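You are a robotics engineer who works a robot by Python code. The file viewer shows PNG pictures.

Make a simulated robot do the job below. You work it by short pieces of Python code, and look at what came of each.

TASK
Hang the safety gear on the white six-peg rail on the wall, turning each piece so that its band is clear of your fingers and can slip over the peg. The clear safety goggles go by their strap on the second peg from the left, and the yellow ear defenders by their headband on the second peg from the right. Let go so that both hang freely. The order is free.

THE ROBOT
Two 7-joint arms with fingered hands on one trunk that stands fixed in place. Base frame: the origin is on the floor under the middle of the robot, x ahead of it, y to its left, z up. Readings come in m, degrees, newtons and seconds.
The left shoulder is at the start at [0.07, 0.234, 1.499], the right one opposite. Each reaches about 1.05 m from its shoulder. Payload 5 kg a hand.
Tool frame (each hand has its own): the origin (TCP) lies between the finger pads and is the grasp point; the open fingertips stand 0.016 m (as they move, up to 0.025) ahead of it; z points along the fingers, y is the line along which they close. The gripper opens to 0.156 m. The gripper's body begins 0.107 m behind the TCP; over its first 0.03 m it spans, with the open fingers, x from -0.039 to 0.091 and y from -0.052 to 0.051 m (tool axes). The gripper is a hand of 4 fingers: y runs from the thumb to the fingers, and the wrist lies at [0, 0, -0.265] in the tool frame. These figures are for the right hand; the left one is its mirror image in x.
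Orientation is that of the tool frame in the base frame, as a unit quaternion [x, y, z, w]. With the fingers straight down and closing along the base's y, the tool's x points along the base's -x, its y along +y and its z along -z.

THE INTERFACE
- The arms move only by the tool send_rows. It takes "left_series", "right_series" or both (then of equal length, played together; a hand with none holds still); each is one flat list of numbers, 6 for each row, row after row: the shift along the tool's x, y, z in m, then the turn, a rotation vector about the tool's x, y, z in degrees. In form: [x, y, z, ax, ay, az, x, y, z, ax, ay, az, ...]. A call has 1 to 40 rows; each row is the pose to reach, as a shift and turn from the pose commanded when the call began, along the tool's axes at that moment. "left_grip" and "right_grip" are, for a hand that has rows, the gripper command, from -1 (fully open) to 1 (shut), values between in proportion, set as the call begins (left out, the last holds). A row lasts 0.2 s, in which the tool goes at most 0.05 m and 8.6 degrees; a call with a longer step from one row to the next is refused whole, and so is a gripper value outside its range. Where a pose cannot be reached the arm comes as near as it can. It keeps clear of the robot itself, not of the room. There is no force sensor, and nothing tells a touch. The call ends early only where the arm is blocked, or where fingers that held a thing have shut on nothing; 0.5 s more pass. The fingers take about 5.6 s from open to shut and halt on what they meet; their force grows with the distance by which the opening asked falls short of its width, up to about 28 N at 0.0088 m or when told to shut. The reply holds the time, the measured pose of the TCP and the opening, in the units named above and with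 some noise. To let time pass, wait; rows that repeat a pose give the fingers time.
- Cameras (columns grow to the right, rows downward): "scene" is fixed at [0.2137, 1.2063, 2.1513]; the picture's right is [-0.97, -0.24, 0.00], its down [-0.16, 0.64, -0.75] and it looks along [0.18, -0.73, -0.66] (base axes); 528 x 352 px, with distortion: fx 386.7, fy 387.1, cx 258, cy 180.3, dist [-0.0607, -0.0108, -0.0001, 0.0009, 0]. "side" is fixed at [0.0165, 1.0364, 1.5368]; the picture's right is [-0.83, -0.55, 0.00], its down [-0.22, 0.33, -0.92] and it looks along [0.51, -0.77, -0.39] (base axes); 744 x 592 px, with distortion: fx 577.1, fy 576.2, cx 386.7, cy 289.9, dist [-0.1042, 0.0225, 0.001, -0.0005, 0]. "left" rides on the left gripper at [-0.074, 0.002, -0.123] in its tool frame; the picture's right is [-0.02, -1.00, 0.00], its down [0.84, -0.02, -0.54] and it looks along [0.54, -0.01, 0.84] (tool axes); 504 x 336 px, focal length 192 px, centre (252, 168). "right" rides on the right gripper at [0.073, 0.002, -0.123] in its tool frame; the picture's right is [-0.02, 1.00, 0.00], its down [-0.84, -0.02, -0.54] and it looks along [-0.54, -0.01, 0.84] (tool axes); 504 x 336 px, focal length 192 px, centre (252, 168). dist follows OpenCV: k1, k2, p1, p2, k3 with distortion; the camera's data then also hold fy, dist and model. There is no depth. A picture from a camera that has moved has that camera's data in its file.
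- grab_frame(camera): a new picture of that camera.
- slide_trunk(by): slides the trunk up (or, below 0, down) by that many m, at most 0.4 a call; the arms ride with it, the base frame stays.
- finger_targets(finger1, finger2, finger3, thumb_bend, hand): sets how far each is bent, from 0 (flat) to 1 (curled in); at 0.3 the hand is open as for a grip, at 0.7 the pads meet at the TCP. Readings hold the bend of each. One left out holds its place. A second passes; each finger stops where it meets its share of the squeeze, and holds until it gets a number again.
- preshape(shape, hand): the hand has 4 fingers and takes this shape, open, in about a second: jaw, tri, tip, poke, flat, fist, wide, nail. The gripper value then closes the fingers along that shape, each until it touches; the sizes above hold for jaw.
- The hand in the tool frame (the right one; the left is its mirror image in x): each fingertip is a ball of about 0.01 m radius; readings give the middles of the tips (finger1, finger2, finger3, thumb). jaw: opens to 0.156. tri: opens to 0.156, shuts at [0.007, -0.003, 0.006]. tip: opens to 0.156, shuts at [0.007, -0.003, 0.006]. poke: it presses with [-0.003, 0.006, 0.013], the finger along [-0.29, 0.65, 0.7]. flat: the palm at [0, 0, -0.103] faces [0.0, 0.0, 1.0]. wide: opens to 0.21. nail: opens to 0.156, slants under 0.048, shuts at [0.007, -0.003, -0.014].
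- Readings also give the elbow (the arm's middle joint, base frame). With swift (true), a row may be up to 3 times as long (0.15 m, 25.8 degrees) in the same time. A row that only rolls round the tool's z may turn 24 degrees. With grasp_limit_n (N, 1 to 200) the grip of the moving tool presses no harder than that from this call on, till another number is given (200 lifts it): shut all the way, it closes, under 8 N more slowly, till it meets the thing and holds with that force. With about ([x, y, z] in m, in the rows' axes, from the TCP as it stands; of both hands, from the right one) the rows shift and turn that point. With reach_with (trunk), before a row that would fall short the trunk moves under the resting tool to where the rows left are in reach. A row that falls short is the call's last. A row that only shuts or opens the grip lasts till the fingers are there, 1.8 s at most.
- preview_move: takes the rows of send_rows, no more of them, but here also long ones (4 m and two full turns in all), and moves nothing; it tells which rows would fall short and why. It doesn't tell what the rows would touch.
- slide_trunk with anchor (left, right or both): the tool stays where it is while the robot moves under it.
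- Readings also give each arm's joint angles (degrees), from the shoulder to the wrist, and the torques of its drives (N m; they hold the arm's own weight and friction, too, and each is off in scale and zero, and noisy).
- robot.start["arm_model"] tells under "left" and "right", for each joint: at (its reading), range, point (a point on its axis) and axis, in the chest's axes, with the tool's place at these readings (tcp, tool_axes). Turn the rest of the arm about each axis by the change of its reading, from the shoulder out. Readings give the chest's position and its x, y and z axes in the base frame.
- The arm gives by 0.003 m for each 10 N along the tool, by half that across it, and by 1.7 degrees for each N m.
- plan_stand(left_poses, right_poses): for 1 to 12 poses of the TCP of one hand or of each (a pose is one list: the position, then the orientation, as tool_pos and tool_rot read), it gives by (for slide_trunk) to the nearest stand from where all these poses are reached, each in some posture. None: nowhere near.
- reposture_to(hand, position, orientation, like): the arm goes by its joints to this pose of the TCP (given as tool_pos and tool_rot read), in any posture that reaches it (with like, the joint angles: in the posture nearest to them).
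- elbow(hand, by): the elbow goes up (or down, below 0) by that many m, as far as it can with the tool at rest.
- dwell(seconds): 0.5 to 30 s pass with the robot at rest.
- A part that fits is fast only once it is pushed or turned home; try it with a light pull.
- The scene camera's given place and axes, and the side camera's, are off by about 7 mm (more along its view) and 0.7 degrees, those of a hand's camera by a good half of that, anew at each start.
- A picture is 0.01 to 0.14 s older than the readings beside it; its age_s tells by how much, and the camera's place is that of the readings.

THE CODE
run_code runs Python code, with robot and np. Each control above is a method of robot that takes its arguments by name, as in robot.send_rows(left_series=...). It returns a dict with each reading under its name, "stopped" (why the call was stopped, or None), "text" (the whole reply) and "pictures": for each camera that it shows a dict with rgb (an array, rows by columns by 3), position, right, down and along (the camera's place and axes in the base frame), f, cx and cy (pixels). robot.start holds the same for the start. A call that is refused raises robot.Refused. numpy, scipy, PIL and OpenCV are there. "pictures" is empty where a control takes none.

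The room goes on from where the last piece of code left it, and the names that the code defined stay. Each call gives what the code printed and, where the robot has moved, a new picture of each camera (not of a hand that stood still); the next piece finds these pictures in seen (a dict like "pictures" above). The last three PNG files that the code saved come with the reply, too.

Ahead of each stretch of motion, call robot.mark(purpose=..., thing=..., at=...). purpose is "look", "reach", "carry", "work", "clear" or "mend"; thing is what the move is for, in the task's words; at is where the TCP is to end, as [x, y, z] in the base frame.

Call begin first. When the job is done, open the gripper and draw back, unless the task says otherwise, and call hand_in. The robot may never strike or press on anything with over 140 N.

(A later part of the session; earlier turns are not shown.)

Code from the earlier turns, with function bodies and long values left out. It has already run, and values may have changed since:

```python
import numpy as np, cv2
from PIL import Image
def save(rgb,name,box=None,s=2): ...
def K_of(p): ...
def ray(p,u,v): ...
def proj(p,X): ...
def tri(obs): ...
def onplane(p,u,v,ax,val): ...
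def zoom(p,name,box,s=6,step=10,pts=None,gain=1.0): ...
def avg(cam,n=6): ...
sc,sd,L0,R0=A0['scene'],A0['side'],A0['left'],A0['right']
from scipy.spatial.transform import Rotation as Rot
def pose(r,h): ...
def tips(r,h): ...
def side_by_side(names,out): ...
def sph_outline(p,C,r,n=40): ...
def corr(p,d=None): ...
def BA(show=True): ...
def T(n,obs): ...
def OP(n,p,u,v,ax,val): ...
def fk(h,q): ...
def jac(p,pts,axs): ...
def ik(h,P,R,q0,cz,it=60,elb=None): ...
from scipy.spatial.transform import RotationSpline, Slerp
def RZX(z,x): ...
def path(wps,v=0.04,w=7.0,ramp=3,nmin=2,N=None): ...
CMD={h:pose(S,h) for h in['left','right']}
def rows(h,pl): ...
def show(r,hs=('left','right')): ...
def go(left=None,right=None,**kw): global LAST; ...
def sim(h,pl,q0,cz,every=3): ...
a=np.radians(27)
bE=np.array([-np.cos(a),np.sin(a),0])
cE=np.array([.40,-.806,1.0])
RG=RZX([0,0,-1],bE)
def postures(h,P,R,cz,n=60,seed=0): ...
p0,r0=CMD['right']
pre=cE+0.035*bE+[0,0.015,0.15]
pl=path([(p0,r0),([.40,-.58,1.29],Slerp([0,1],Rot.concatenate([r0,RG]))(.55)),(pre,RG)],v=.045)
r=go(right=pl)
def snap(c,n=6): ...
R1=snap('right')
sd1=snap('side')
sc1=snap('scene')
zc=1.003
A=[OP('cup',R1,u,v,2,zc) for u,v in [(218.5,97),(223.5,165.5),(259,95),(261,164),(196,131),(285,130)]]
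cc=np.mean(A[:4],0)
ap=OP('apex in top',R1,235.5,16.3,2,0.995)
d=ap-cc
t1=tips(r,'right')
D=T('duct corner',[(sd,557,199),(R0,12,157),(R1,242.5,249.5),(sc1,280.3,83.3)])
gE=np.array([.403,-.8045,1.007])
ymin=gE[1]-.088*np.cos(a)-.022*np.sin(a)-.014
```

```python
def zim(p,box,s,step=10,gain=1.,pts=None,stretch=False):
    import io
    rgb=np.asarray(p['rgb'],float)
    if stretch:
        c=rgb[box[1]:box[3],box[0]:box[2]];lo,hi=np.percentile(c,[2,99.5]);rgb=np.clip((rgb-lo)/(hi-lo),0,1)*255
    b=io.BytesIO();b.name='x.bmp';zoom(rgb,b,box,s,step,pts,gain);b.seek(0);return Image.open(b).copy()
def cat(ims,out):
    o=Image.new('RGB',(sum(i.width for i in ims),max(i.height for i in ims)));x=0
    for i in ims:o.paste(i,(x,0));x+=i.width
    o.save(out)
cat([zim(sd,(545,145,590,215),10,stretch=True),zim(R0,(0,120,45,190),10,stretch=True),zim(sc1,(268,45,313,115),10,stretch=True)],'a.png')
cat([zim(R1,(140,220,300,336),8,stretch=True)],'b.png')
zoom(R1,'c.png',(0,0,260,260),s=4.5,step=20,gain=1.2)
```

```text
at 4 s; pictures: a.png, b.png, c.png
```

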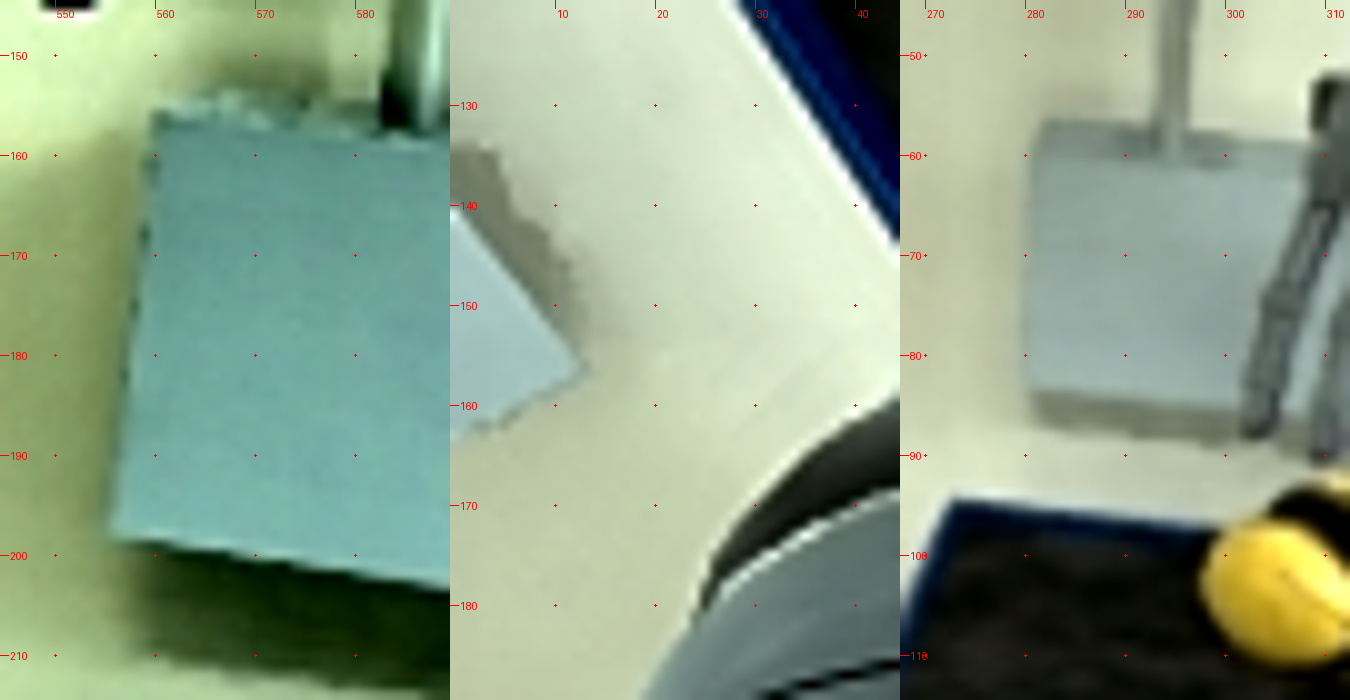

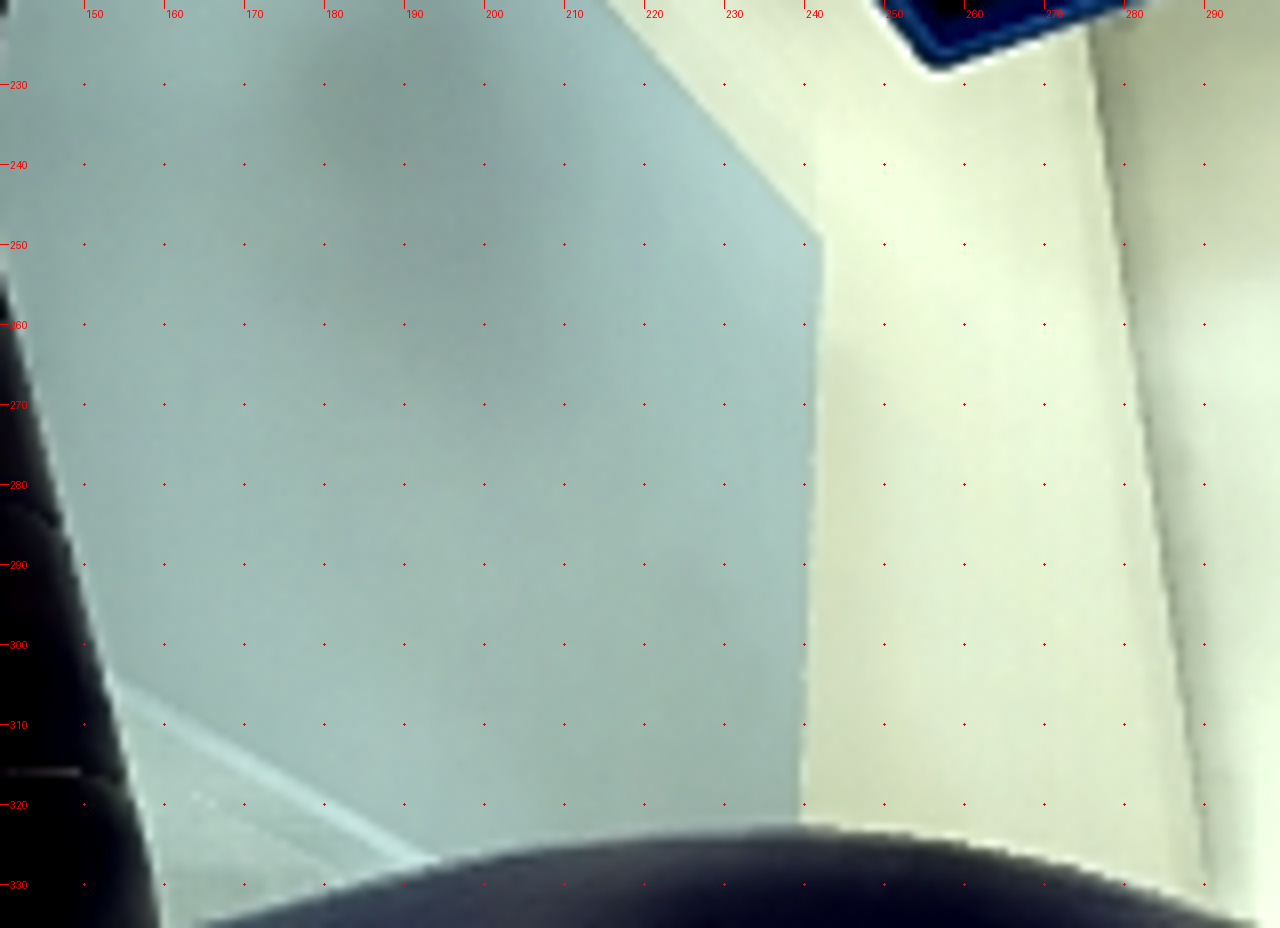

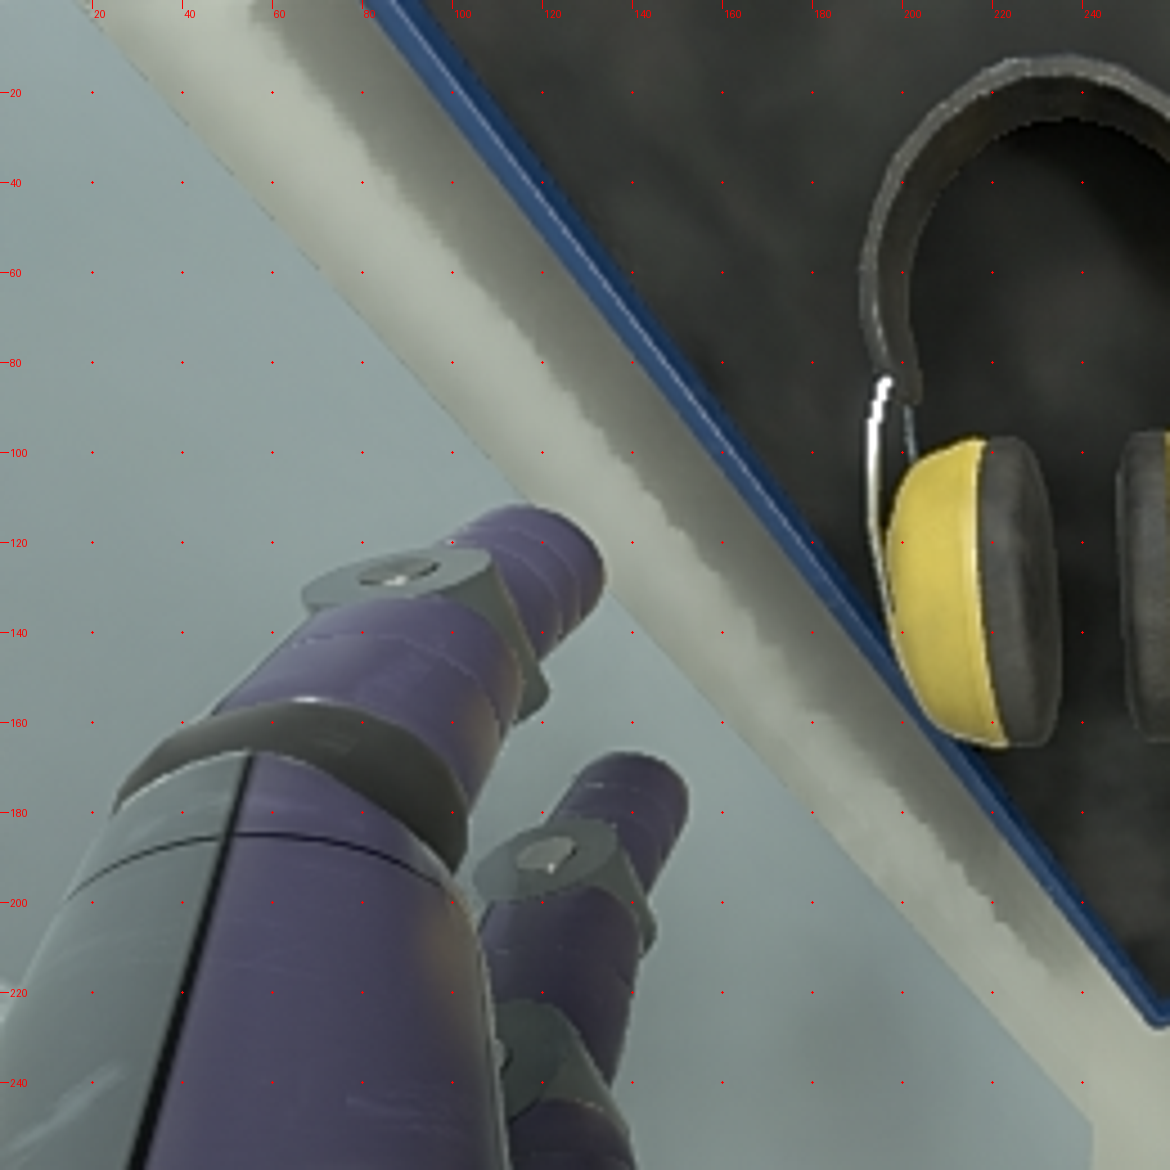

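```python
D=T('duct corner',[(sd,555.5,197.8),(R0,13.3,156.7),(R1,242.2,249.3),(sc1,279.8,83.2)])
OP('edge',R1,17,0,2,D[2]);OP('edge',R1,116,110,2,D[2]);OP('top',sd,560,155.7,1,D[1]);OP('top',R1,175,316,1,D[1])
T('cab corner back',[(sc,272.7,94.3),(sd,542,218),(R1,257,228)])
```

```text
duct corner [ 0.5952 -0.9087  1.0471] [0.0005 0.0016 0.0006 0.001 ]
edge [ 0.1873 -0.9066  1.0471]
edge [ 0.2959 -0.9074  1.0471]
top [ 0.5961 -0.9087  1.1928]
top [ 0.4737 -0.9087  1.1913]
cab corner back [ 0.6334 -0.8949  0.9724] [0.0014 0.0024 0.0011]
at 4 s; pictures: none, as the robot has not moved
```

```python
p0,r0=CMD['right']
pl=path([(p0,r0),(gE+[-.004,.018,.085],RG),(gE+[0,.009,.043],RG),(gE+[0,.006,.023],RG),(gE,RG)],v=.022,ramp=2)
print(len(pl),robot.preview_move(right_series=rows('right',pl))['text'])
robot.mark(purpose='reach',thing='yellow ear defenders',at=[float(x) for x in gE])
r=go(right=pl)
R2=snap('right');sd2=snap('side')
zoom(R2,'a.png',(0,0,504,336),s=2.5,step=40,gain=1.5)
zoom(sd2,'b.png',(560,160,700,270),s=8,gain=1.3)
```

```text
9 every row is in reach
right fingertips at the last pose, as now bent (base frame): [[0.423, -0.718, 1.001], [0.462, -0.738, 1.001], [0.383, -0.893, 1.002], [0.344, -0.873, 1.002]]
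stopped None clock 5.9 chest [-0.0, 0.0001, 1.4991]
right [ 0.4019 -0.8061  1.0085] err mm [-1.1 -1.6  1.5] deg [0.1 0.2 0.2] gap 0.1557 bend [0.3, 0.3, 0.3, 0.3] 
 q [28.4, 88.4, -65.3, 52.9, -67.1, 60.5, 75.0] elbow [0.0988, -0.5832, 1.47] 
 tq [10.58, 32.86, 10.28, -4.86, 1.09, 0.01, 0.0] 
 tips [[0.0225, 0.0867, 0.0054], [-0.0219, 0.0869, 0.0058], [-0.0221, -0.087, 0.0054], [0.0211, -0.0878, 0.0056]]
at 6 s; pictures: scene, right, side, a.png, b.png
```

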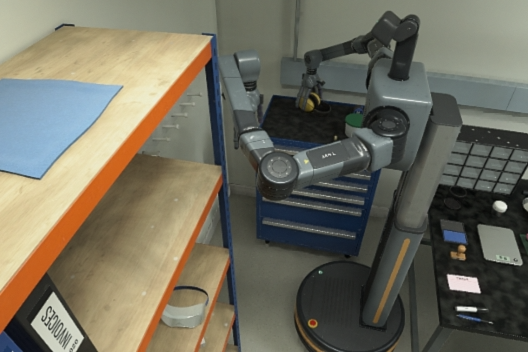

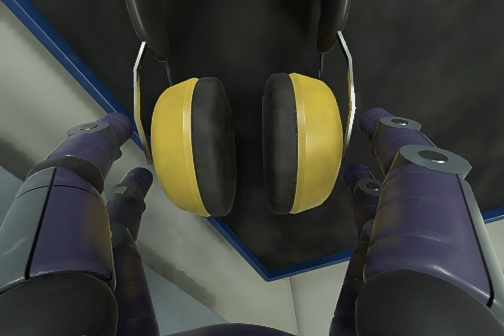

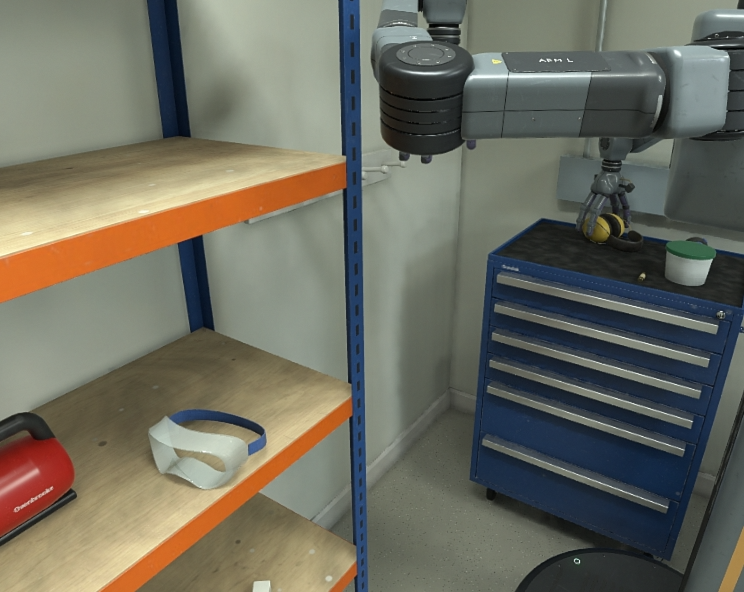

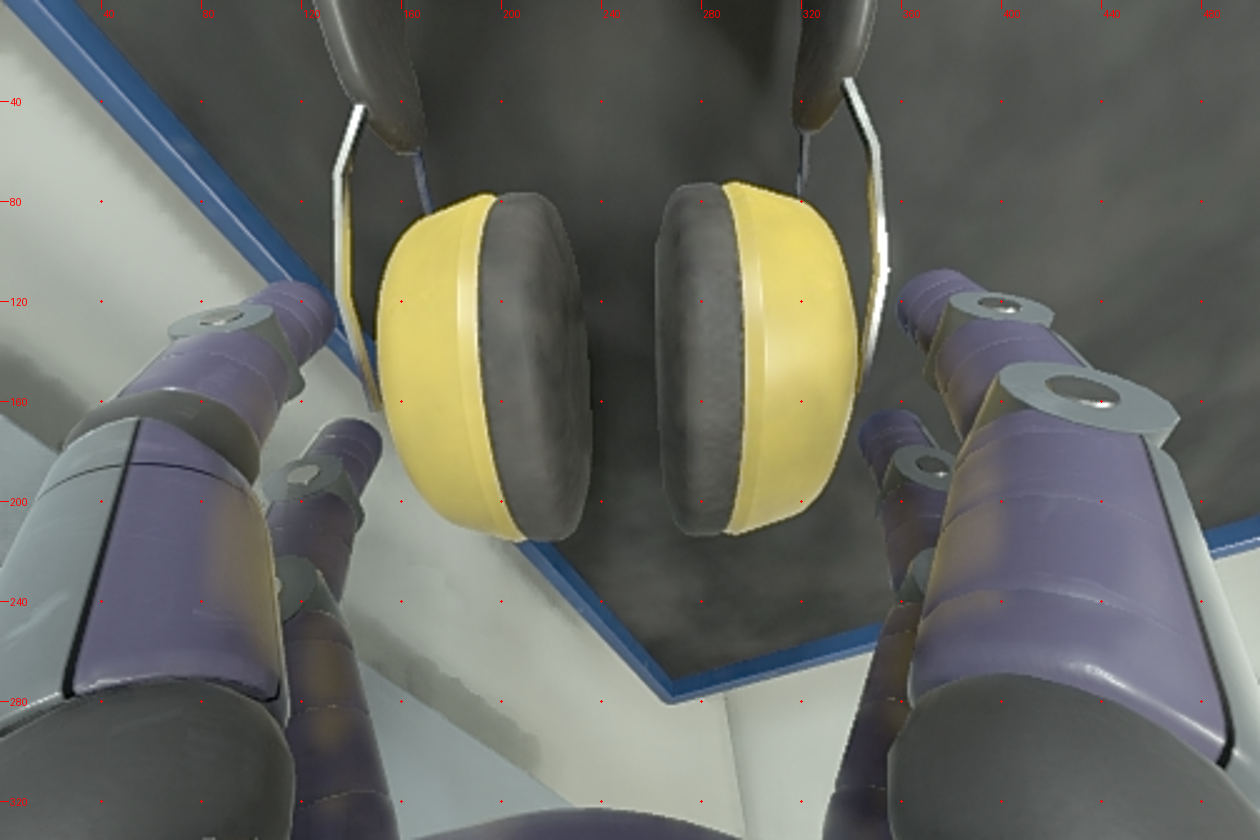

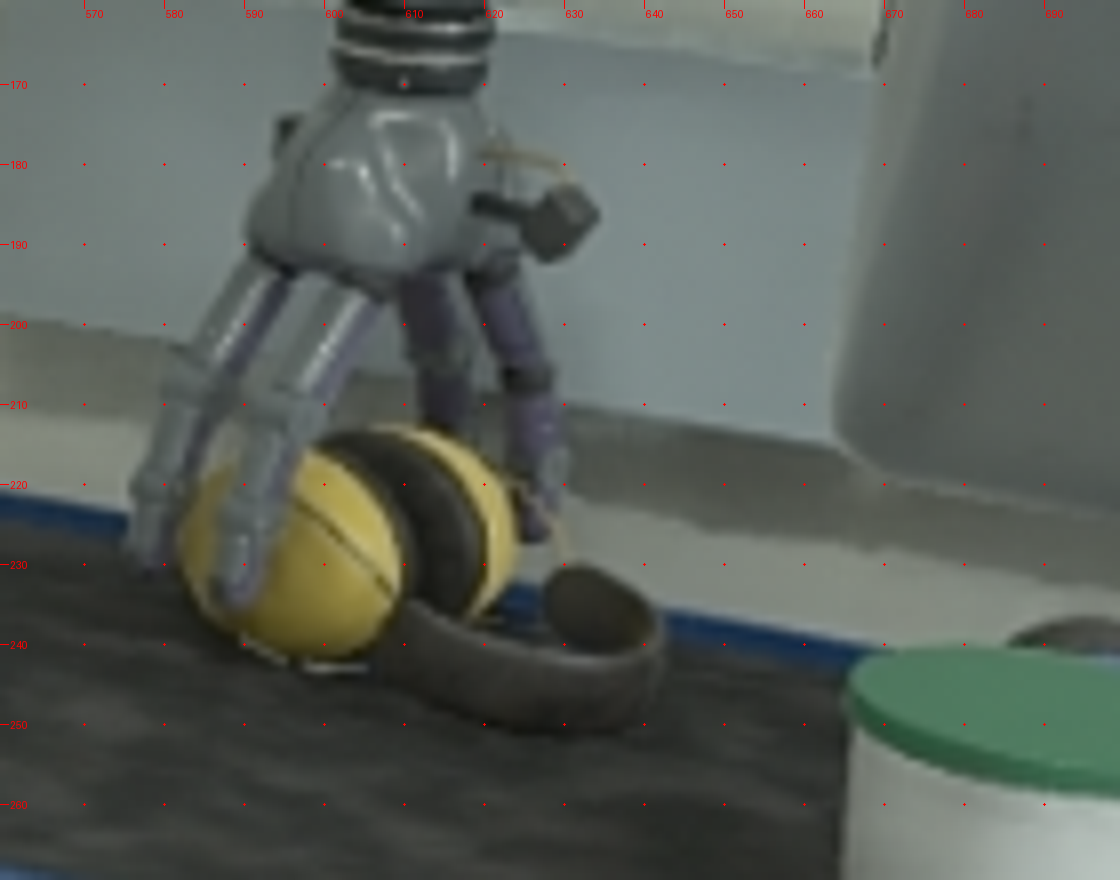

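```python
robot.mark(purpose='reach',thing='yellow ear defenders',at=[float(x) for x in gE])
r=go(right=[CMD['right']],right_grip=1,grasp_limit_n=20)
R3=snap('right');sd3=snap('side');r3=r
zoom(R3,'a.png',(0,0,504,336),s=2.5,step=40,gain=1.5)
zoom(sd3,'b.png',(560,160,700,270),s=8,gain=1.3)
```

```text
stopped None clock 7.9 chest [0.0002, 0.0, 1.4991]
right [ 0.404  -0.8064  1.0082] err mm [ 1.  -1.9  1.2] deg [-0.1  0.1  0. ] gap 0.1213 bend [0.4, 0.4, 0.4, 0.39] 
 q [28.3, 88.4, -65.3, 53.1, -67.1, 60.3, 75.1] elbow [0.0988, -0.5832, 1.47] 
 tq [11.38, 32.41, 10.54, -5.08, 1.09, 0.12, -0.03] 
 tips [[0.0217, 0.0686, 0.0071], [-0.0214, 0.0677, 0.0062], [-0.022, -0.0688, 0.0066], [0.0224, -0.0698, 0.0071]]
at 8 s; pictures: scene, right, side, a.png, b.png
```

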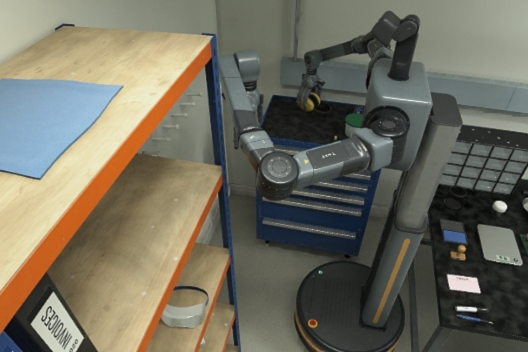

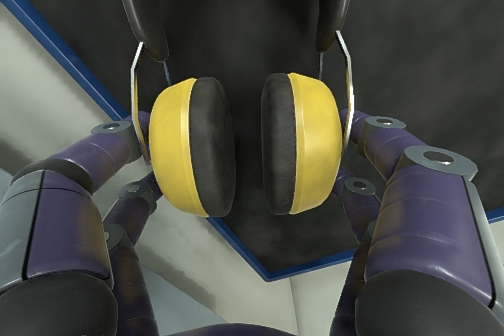

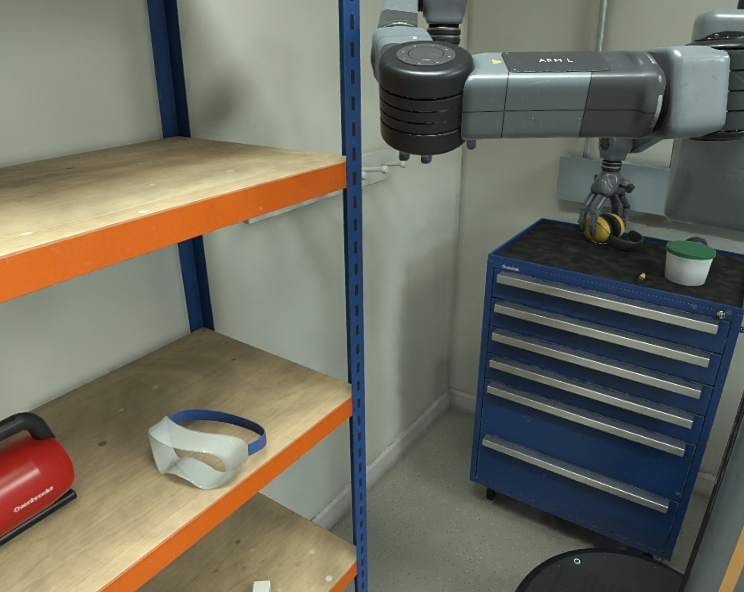

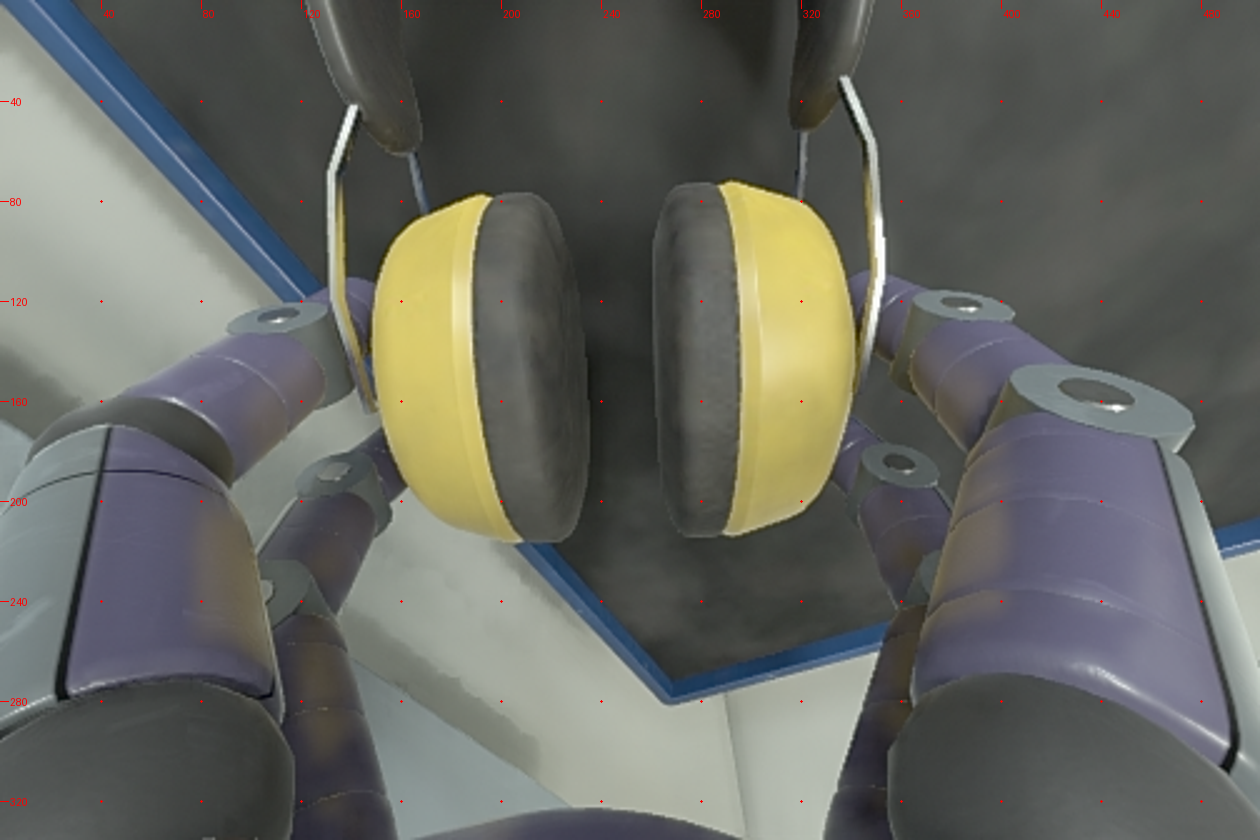

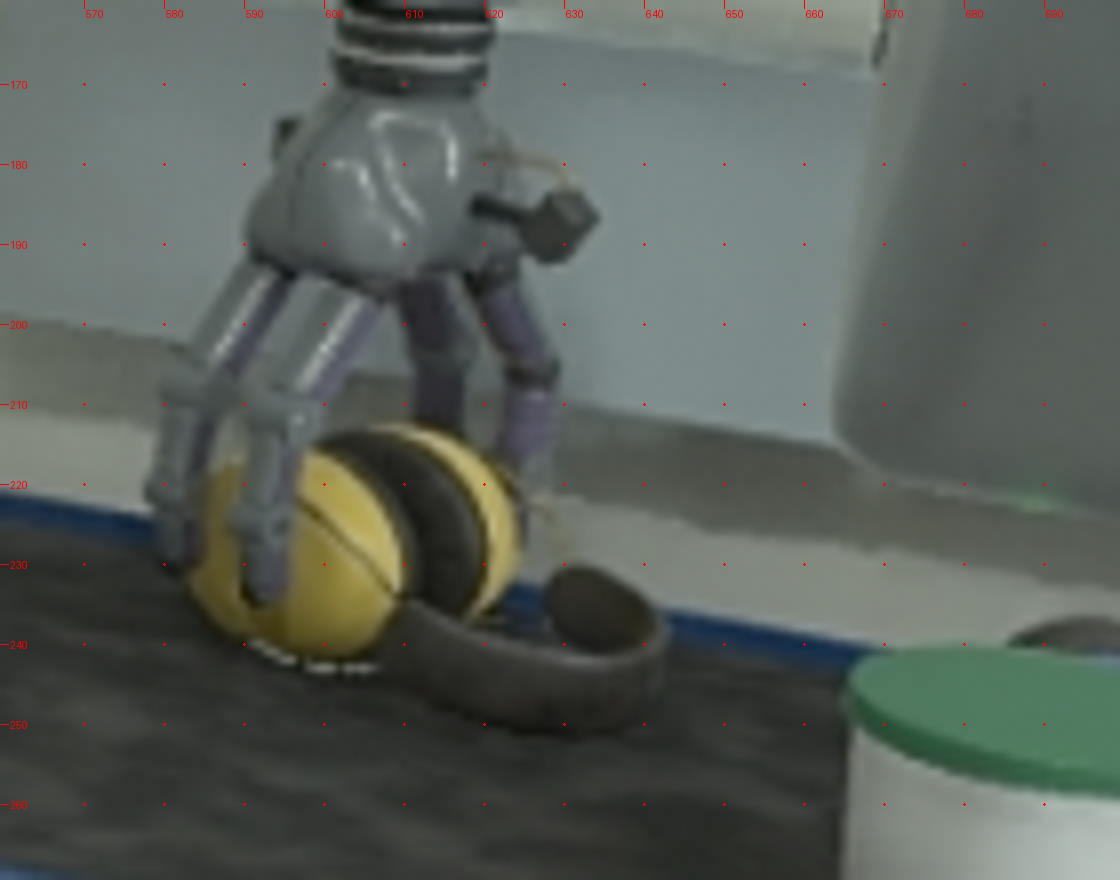

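```python
RH=RZX([1,0,0],[0,0,1])
preH=np.array([.80,-.302,1.112])
robot.mark(purpose='carry',thing='yellow ear defenders',at=[.912,-.302,1.078])
p0,r0=CMD['right']
pl=path([(p0,r0),(gE+[0,.008,.03],RG),(gE+[0.005,.05,.085],RG)],v=.025,ramp=2)
r=go(right=pl)
R4=snap('right');sd4=snap('side');sc4=snap('scene');r4=r
cat([zim(R3,(110,0,380,230),2.8,20,1.5),zim(R4,(110,0,380,230),2.8,20,1.5)],'a.png')
zoom(sd4,'b.png',(550,140,690,260),s=8,gain=1.3)
zoom(sc4,'c.png',(280,60,350,125),s=12,gain=1.5)
```

```text
stopped stopped in row 6 (right hand): the held thing left the tool; the commanded pose is now the measured one clock 10.1 chest [-0.0001, 0.0002, 1.4991]
right [ 0.4079 -0.7569  1.0952] err mm [-0.1 -2.4  3.2] deg [-0.3  0.1 -0.1] gap 0.0302 bend [0.71, 0.71, 0.71, 0.62] 
 q [33.8, 100.6, -65.8, 71.4, -70.1, 63.7, 85.3] elbow [0.0607, -0.5811, 1.5375] 
 tq [10.0, 29.35, 13.42, -5.03, 1.23, 0.14, -0.06] 
 tips [[0.0223, 0.0098, 0.0006], [-0.0227, 0.0106, -0.0002], [-0.0219, -0.0096, -0.0003], [0.0223, -0.018, 0.0027]]
clock: 10.1
left_tool_pos: [0.5274, 0.0814, 1.361]
left_tool_rot: [0.0, 1.0, 0.001, 0.001]
left_finger_gap: 0.1561
left_shape: jaw
left_bend: [0.3, 0.3, 0.3, 0.3]
left_fingertips: [[-0.0218, 0.0877, 0.0054], [0.0218, 0.0883, 0.0063], [0.0224, -0.088, 0.0059], [-0.0216, -0.0878, 0.006]]
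left_joint angles: [84.0, 40.9, -66.7, 101.3, -90.8, 109.8, -30.7]
left_joint torques: [20.92, 0.18, 13.68, 0.95, 1.4, 0.07, 0.0]
left_elbow: [0.3561, 0.4411, 1.4822]
right_tool_pos: [0.4079, -0.7569, 1.0952]
right_tool_rot: [0.234, 0.972, -0.003, 0.0]
right_finger_gap: 0.0302
right_shape: jaw
right_bend: [0.71, 0.71, 0.71, 0.62]
right_fingertips: [[0.0223, 0.0098, 0.0006], [-0.0227, 0.0106, -0.0002], [-0.0219, -0.0096, -0.0003], [0.0223, -0.018, 0.0027]]
right_joint angles: [33.8, 100.6, -65.8, 71.4, -70.1, 63.7, 85.3]
right_joint torques: [10.0, 29.35, 13.42, -5.03, 1.23, 0.14, -0.06]
right_elbow: [0.0607, -0.5811, 1.5375]
right joints allow a turn about the tool's z of: [80.0, -250.0]
trunk travel left (down, up): [-0.885, 0.055]
chest position: [-0.0001, 0.0002, 1.4991]
chest axes: [[1.0, -0.0001, 0.0], [0.0001, 1.0, 0.0001], [0.0, -0.0001, 1.0]]
stopped in row 6 (right hand): the held thing left the tool; the commanded pose is now the measured one
at 10 s; pictures: scene, right, side, a.png, b.png, c.png
```

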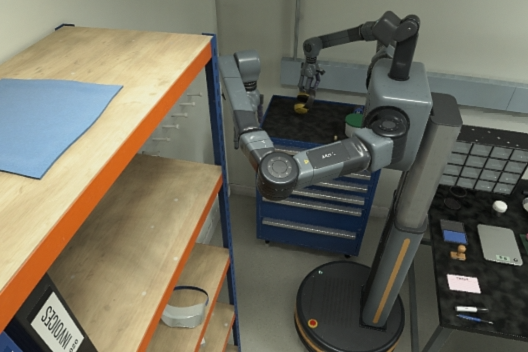

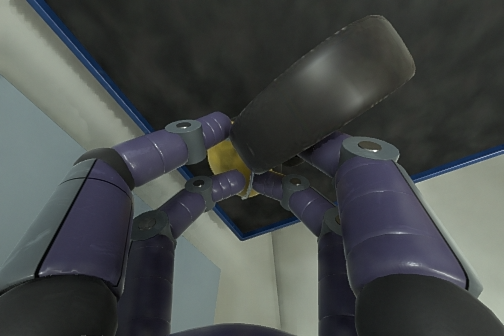

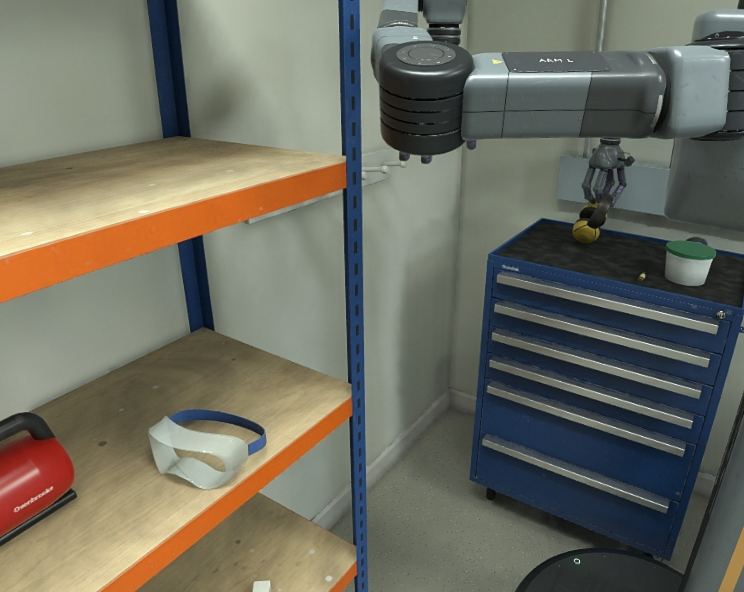

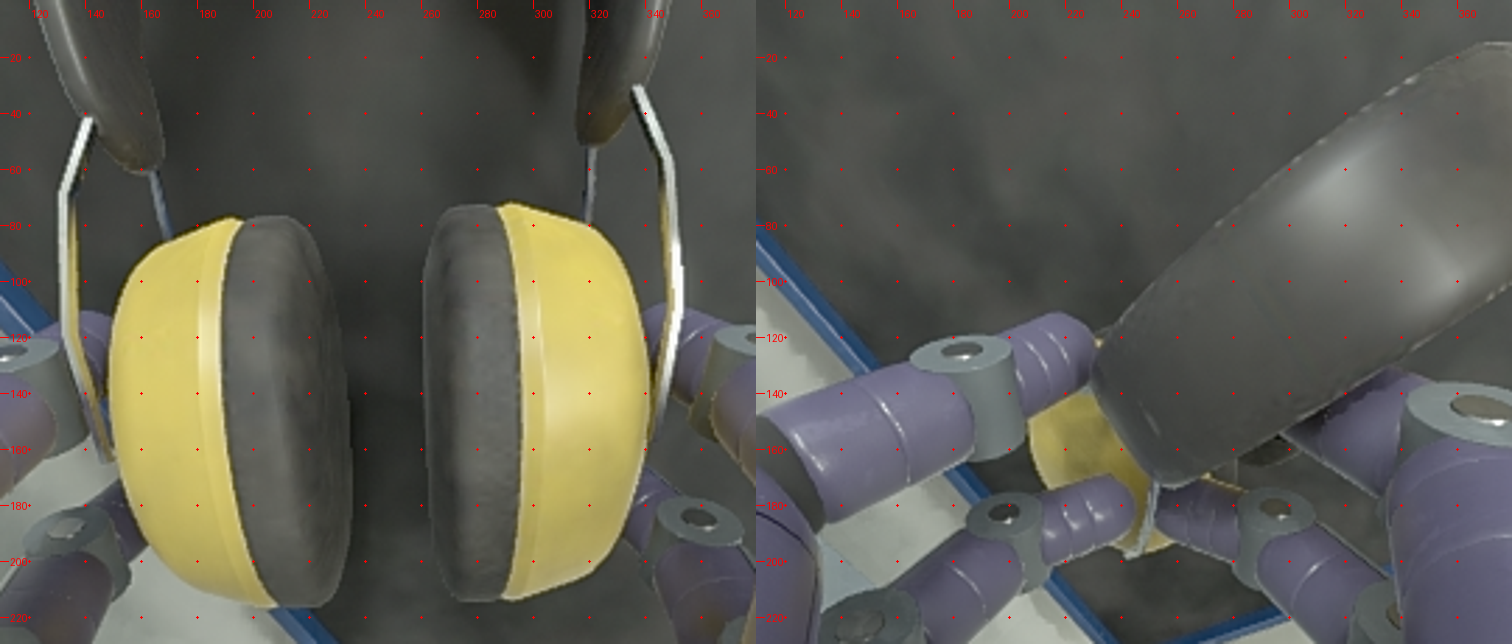

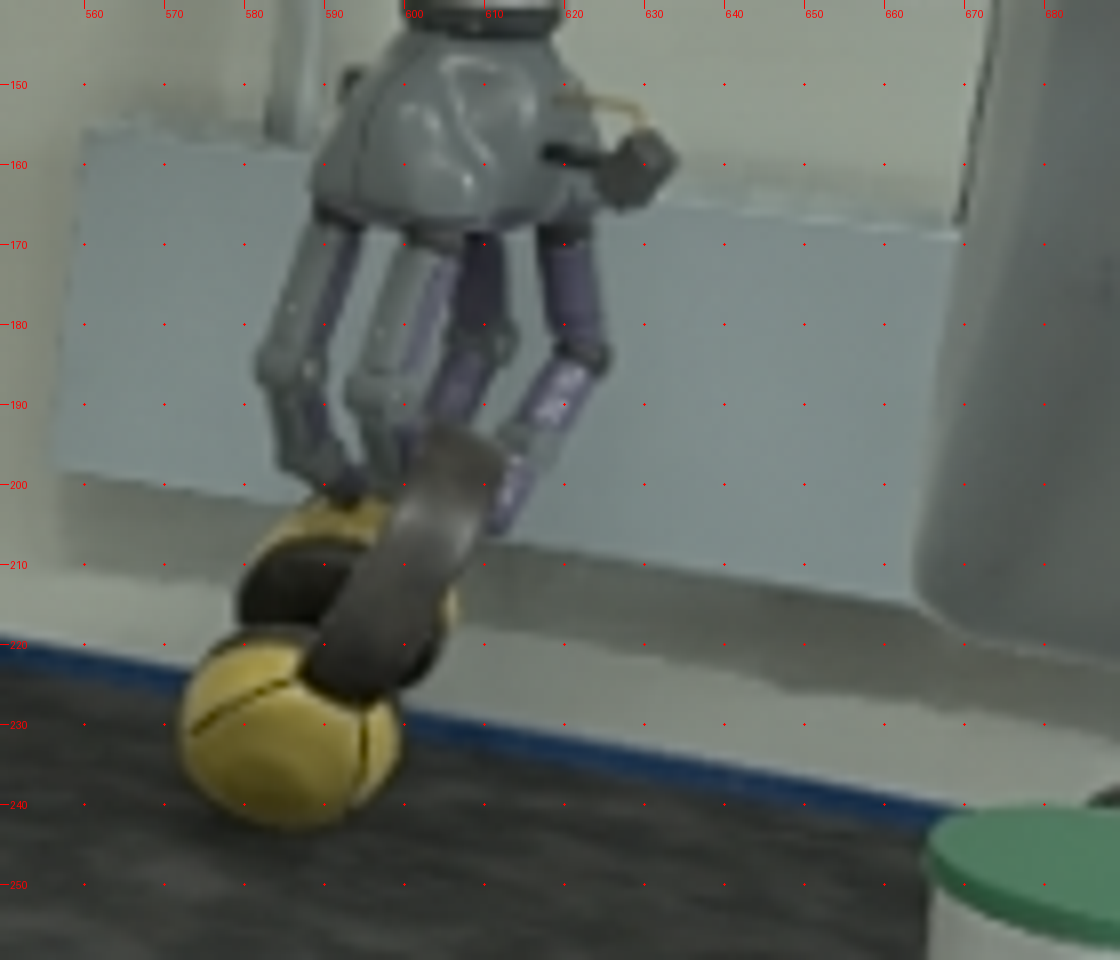

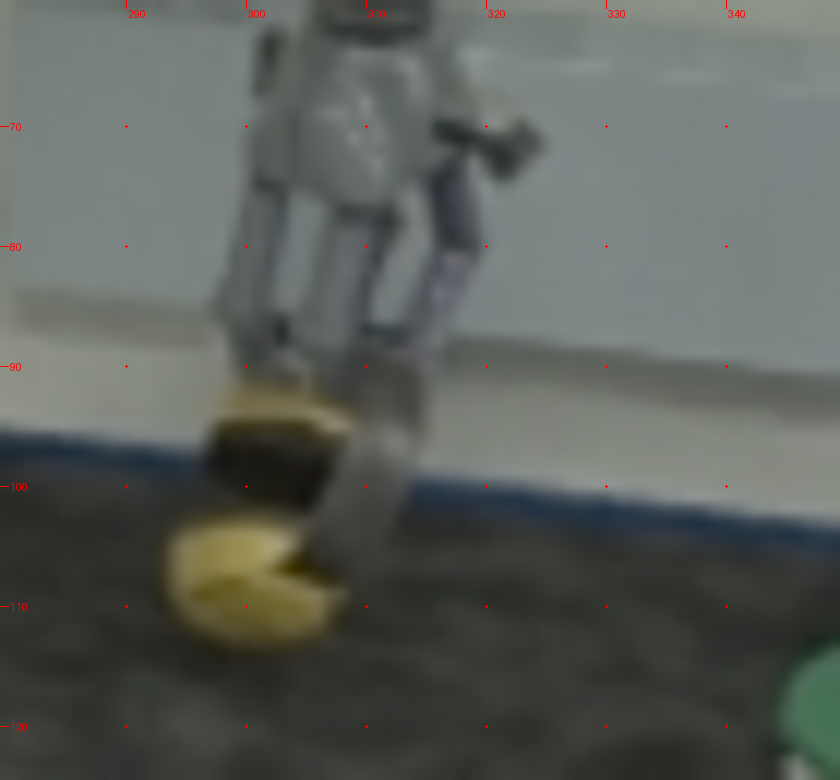

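```python
CMD['right']=pose(r4,'right')
R5=snap('right');sd5=snap('side',10);sc5=snap('scene',10);L5=snap('left')
print(np.abs(R5['rgb']-R4['rgb']).mean())
zoom(R5,'a.png',(120,0,440,260),s=4.5,step=20,gain=1.9)
zoom(sd5,'b.png',(555,170,635,255),s=14,gain=1.6)
zoom(L5,'c.png',(380,0,504,240),s=5,step=20,gain=1.5)
```

```text
3.4038288926681783
at 10 s; pictures: a.png, b.png, c.png
```

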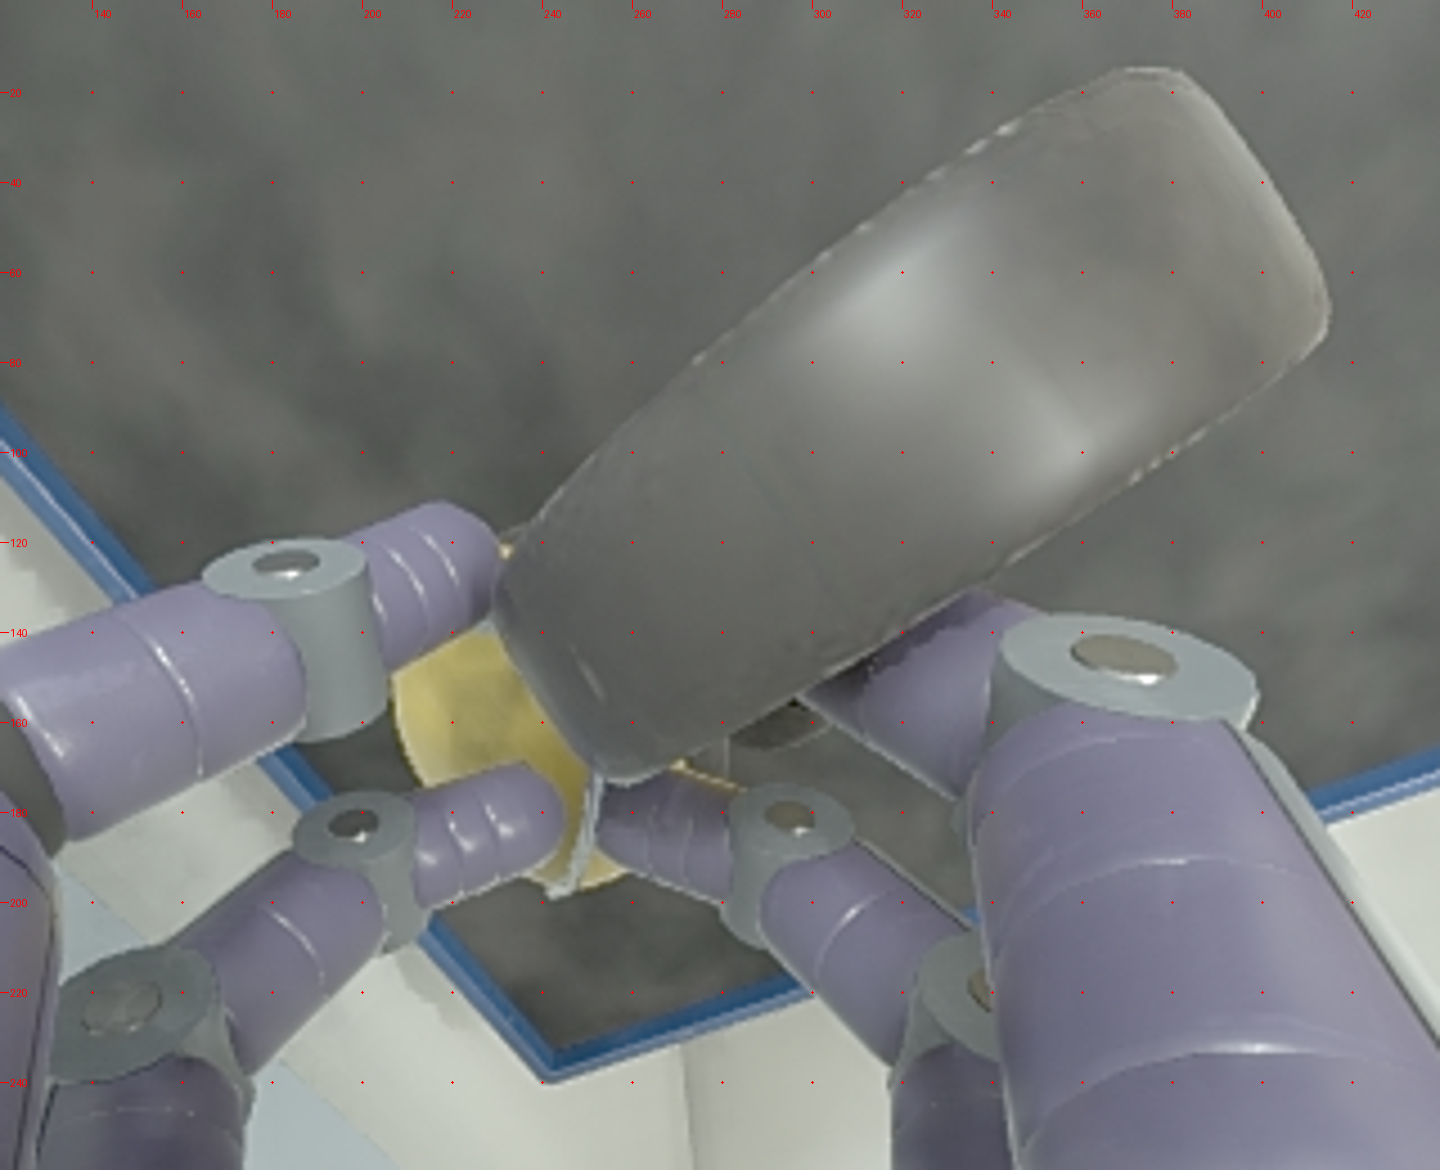

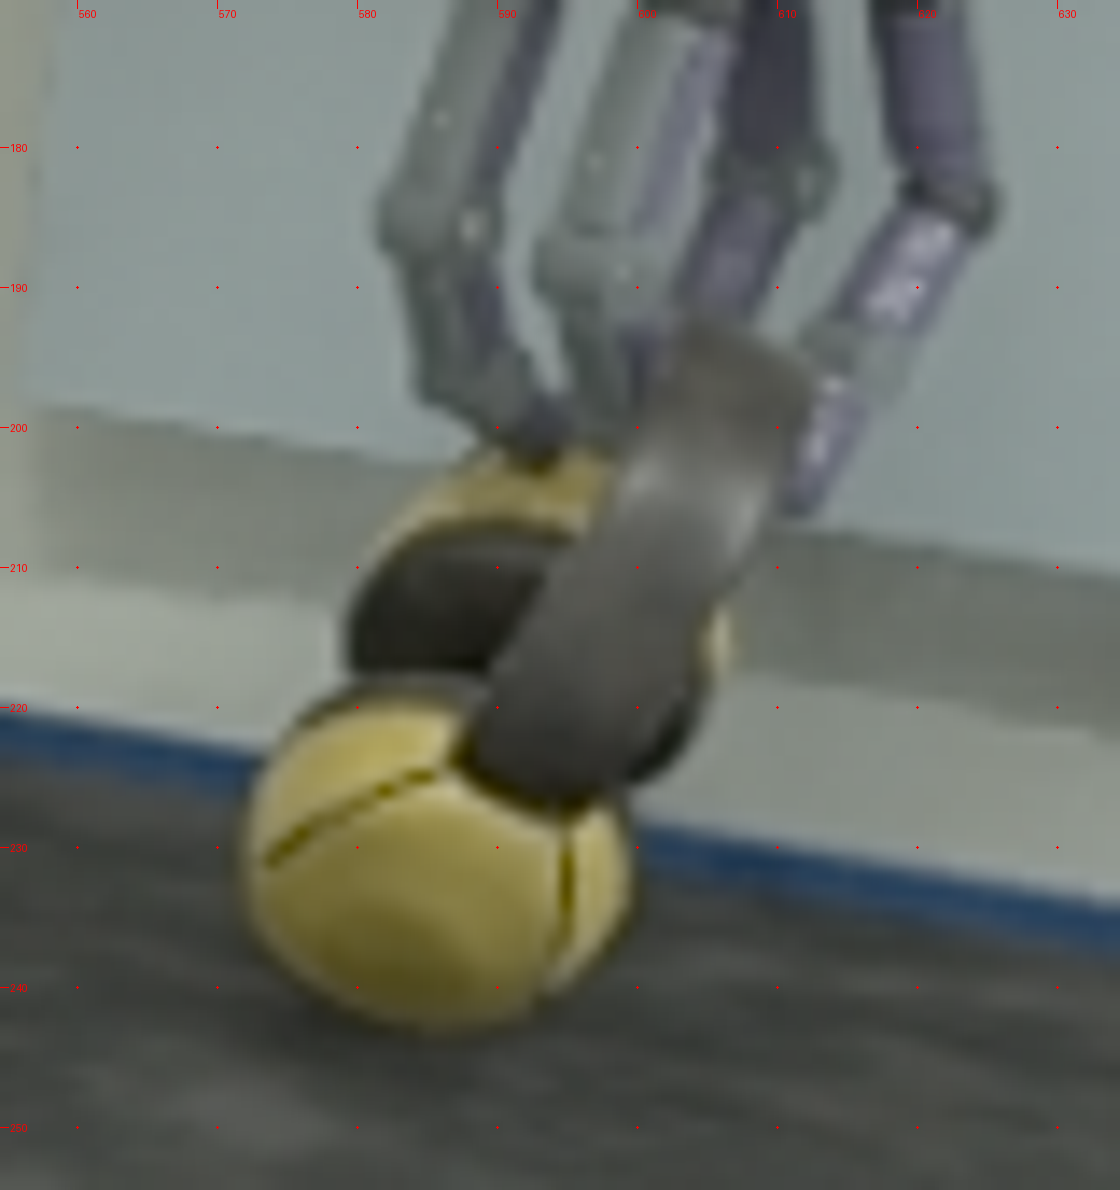

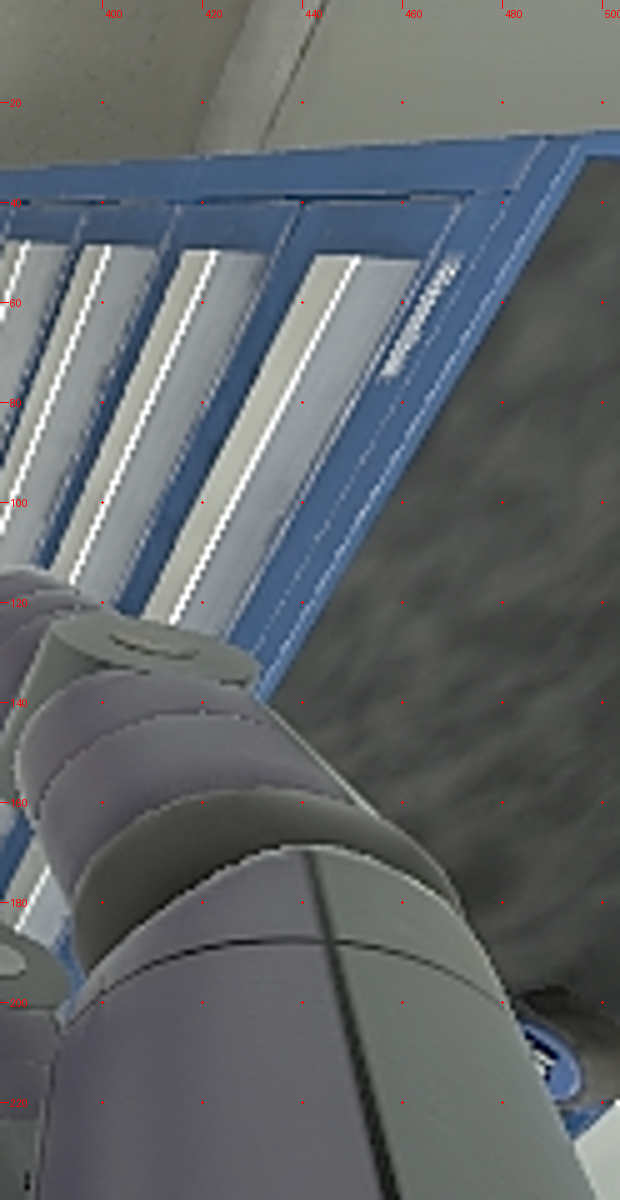

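```python
w1=T('wb +y top',[(R0,42,43),(sd,609.5,234.5),(R1,278.4,79.5),(R2,338,31)])
w2=T('wb -y top',[(sd,631,229.5),(R1,196.3,83.3),(R2,143.5,41.5)])
w3=T('wb +y low',[(R0,53.5,46.5),(R1,276.5,85.5),(R2,321.5,52)])
w4=T('wb -y low',[(R1,201,89.5),(R2,166.5,61)])
w5=T('wire',[(R0,35.5,75.5),(sd,594.7,220.3),(R1,282.2,132)])
w6=T('wire low',[(R0,61.5,76),(sd,589.5,239.3)])
w7=T('wire far',[(R1,198,135.5),(R2,150,163)])
tl_=np.radians(9);RE0=Rot.from_matrix(np.stack([bE*np.cos(tl_)+np.array([0,0,-np.sin(tl_)]),[np.sin(a),np.cos(a),0],-bE*np.sin(tl_)+np.array([0,0,-np.cos(tl_)])],1));cE0=np.array([.403,-.805,1.003])
print(RE0.inv().apply(np.array([w1,w2,w3,w4,w5,w6,w7,ap])-cE0))
def ear_model():
    pts=[];t=np.linspace(0,2*np.pi,36,endpoint=False)
    for s in[1,-1]:
        for y,k in[(.013,.98),(.029,1),(.053,.8),(.063,.4)]:
            pts+=[[.053*k*np.cos(u),s*y,.041*k*np.sin(u)] for u in t]
    for u in np.linspace(-np.radians(100),np.radians(100),40):
        for z in[-.017,.017]:pts.append([.080+.060*np.cos(u),.053*np.sin(u),z])
    return np.array(pts)
EM=ear_model()
W=cE0+RE0.apply(EM)
cat([zim(R1,(170,0,310,175),5,gain=1.6,pts=proj(corr(R1),W)),zim(sd,(570,195,655,270),9,gain=1.6,pts=proj(corr(sd),W))],'a.png')
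zoom(R2,'b.png',(100,0,400,240),4,20,gain=1.5,pts=proj(corr(R2),W))
zoom(sc5,'c.png',(280,75,330,125),s=18,gain=1.6)
```

```text
wb +y top [ 0.3602 -0.7276  1.0058] [0.0004 0.0002 0.0013 0.0009]
wb -y top [ 0.3159 -0.8205  1.006 ] [0.0012 0.0008 0.001 ]
wb +y low [ 0.369  -0.7312  0.9804] [0.0028 0.0027 0.0007]
wb -y low [ 0.3264 -0.8269  0.9789] [0.0016 0.0016]
wire [ 0.4152 -0.7486  1.0359] [0.0002 0.0002 0.0001]
wire low [ 0.4247 -0.7551  0.9701] [0.0001 0.0001]
wire far [ 0.3689 -0.8507  1.0299] [0.0009 0.0009]
[[ 0.072   0.0495 -0.0143]
 [ 0.0692 -0.0533 -0.014 ]
 [ 0.0665  0.0503  0.0123]
 [ 0.0614 -0.0543  0.0146]
 [ 0.0094  0.0559 -0.0348]
 [ 0.0084  0.0544  0.032 ]
 [ 0.0053 -0.0561 -0.0281]
 [ 0.1368 -0.0004 -0.0136]]
at 10 s; pictures: a.png, b.png, c.png
```

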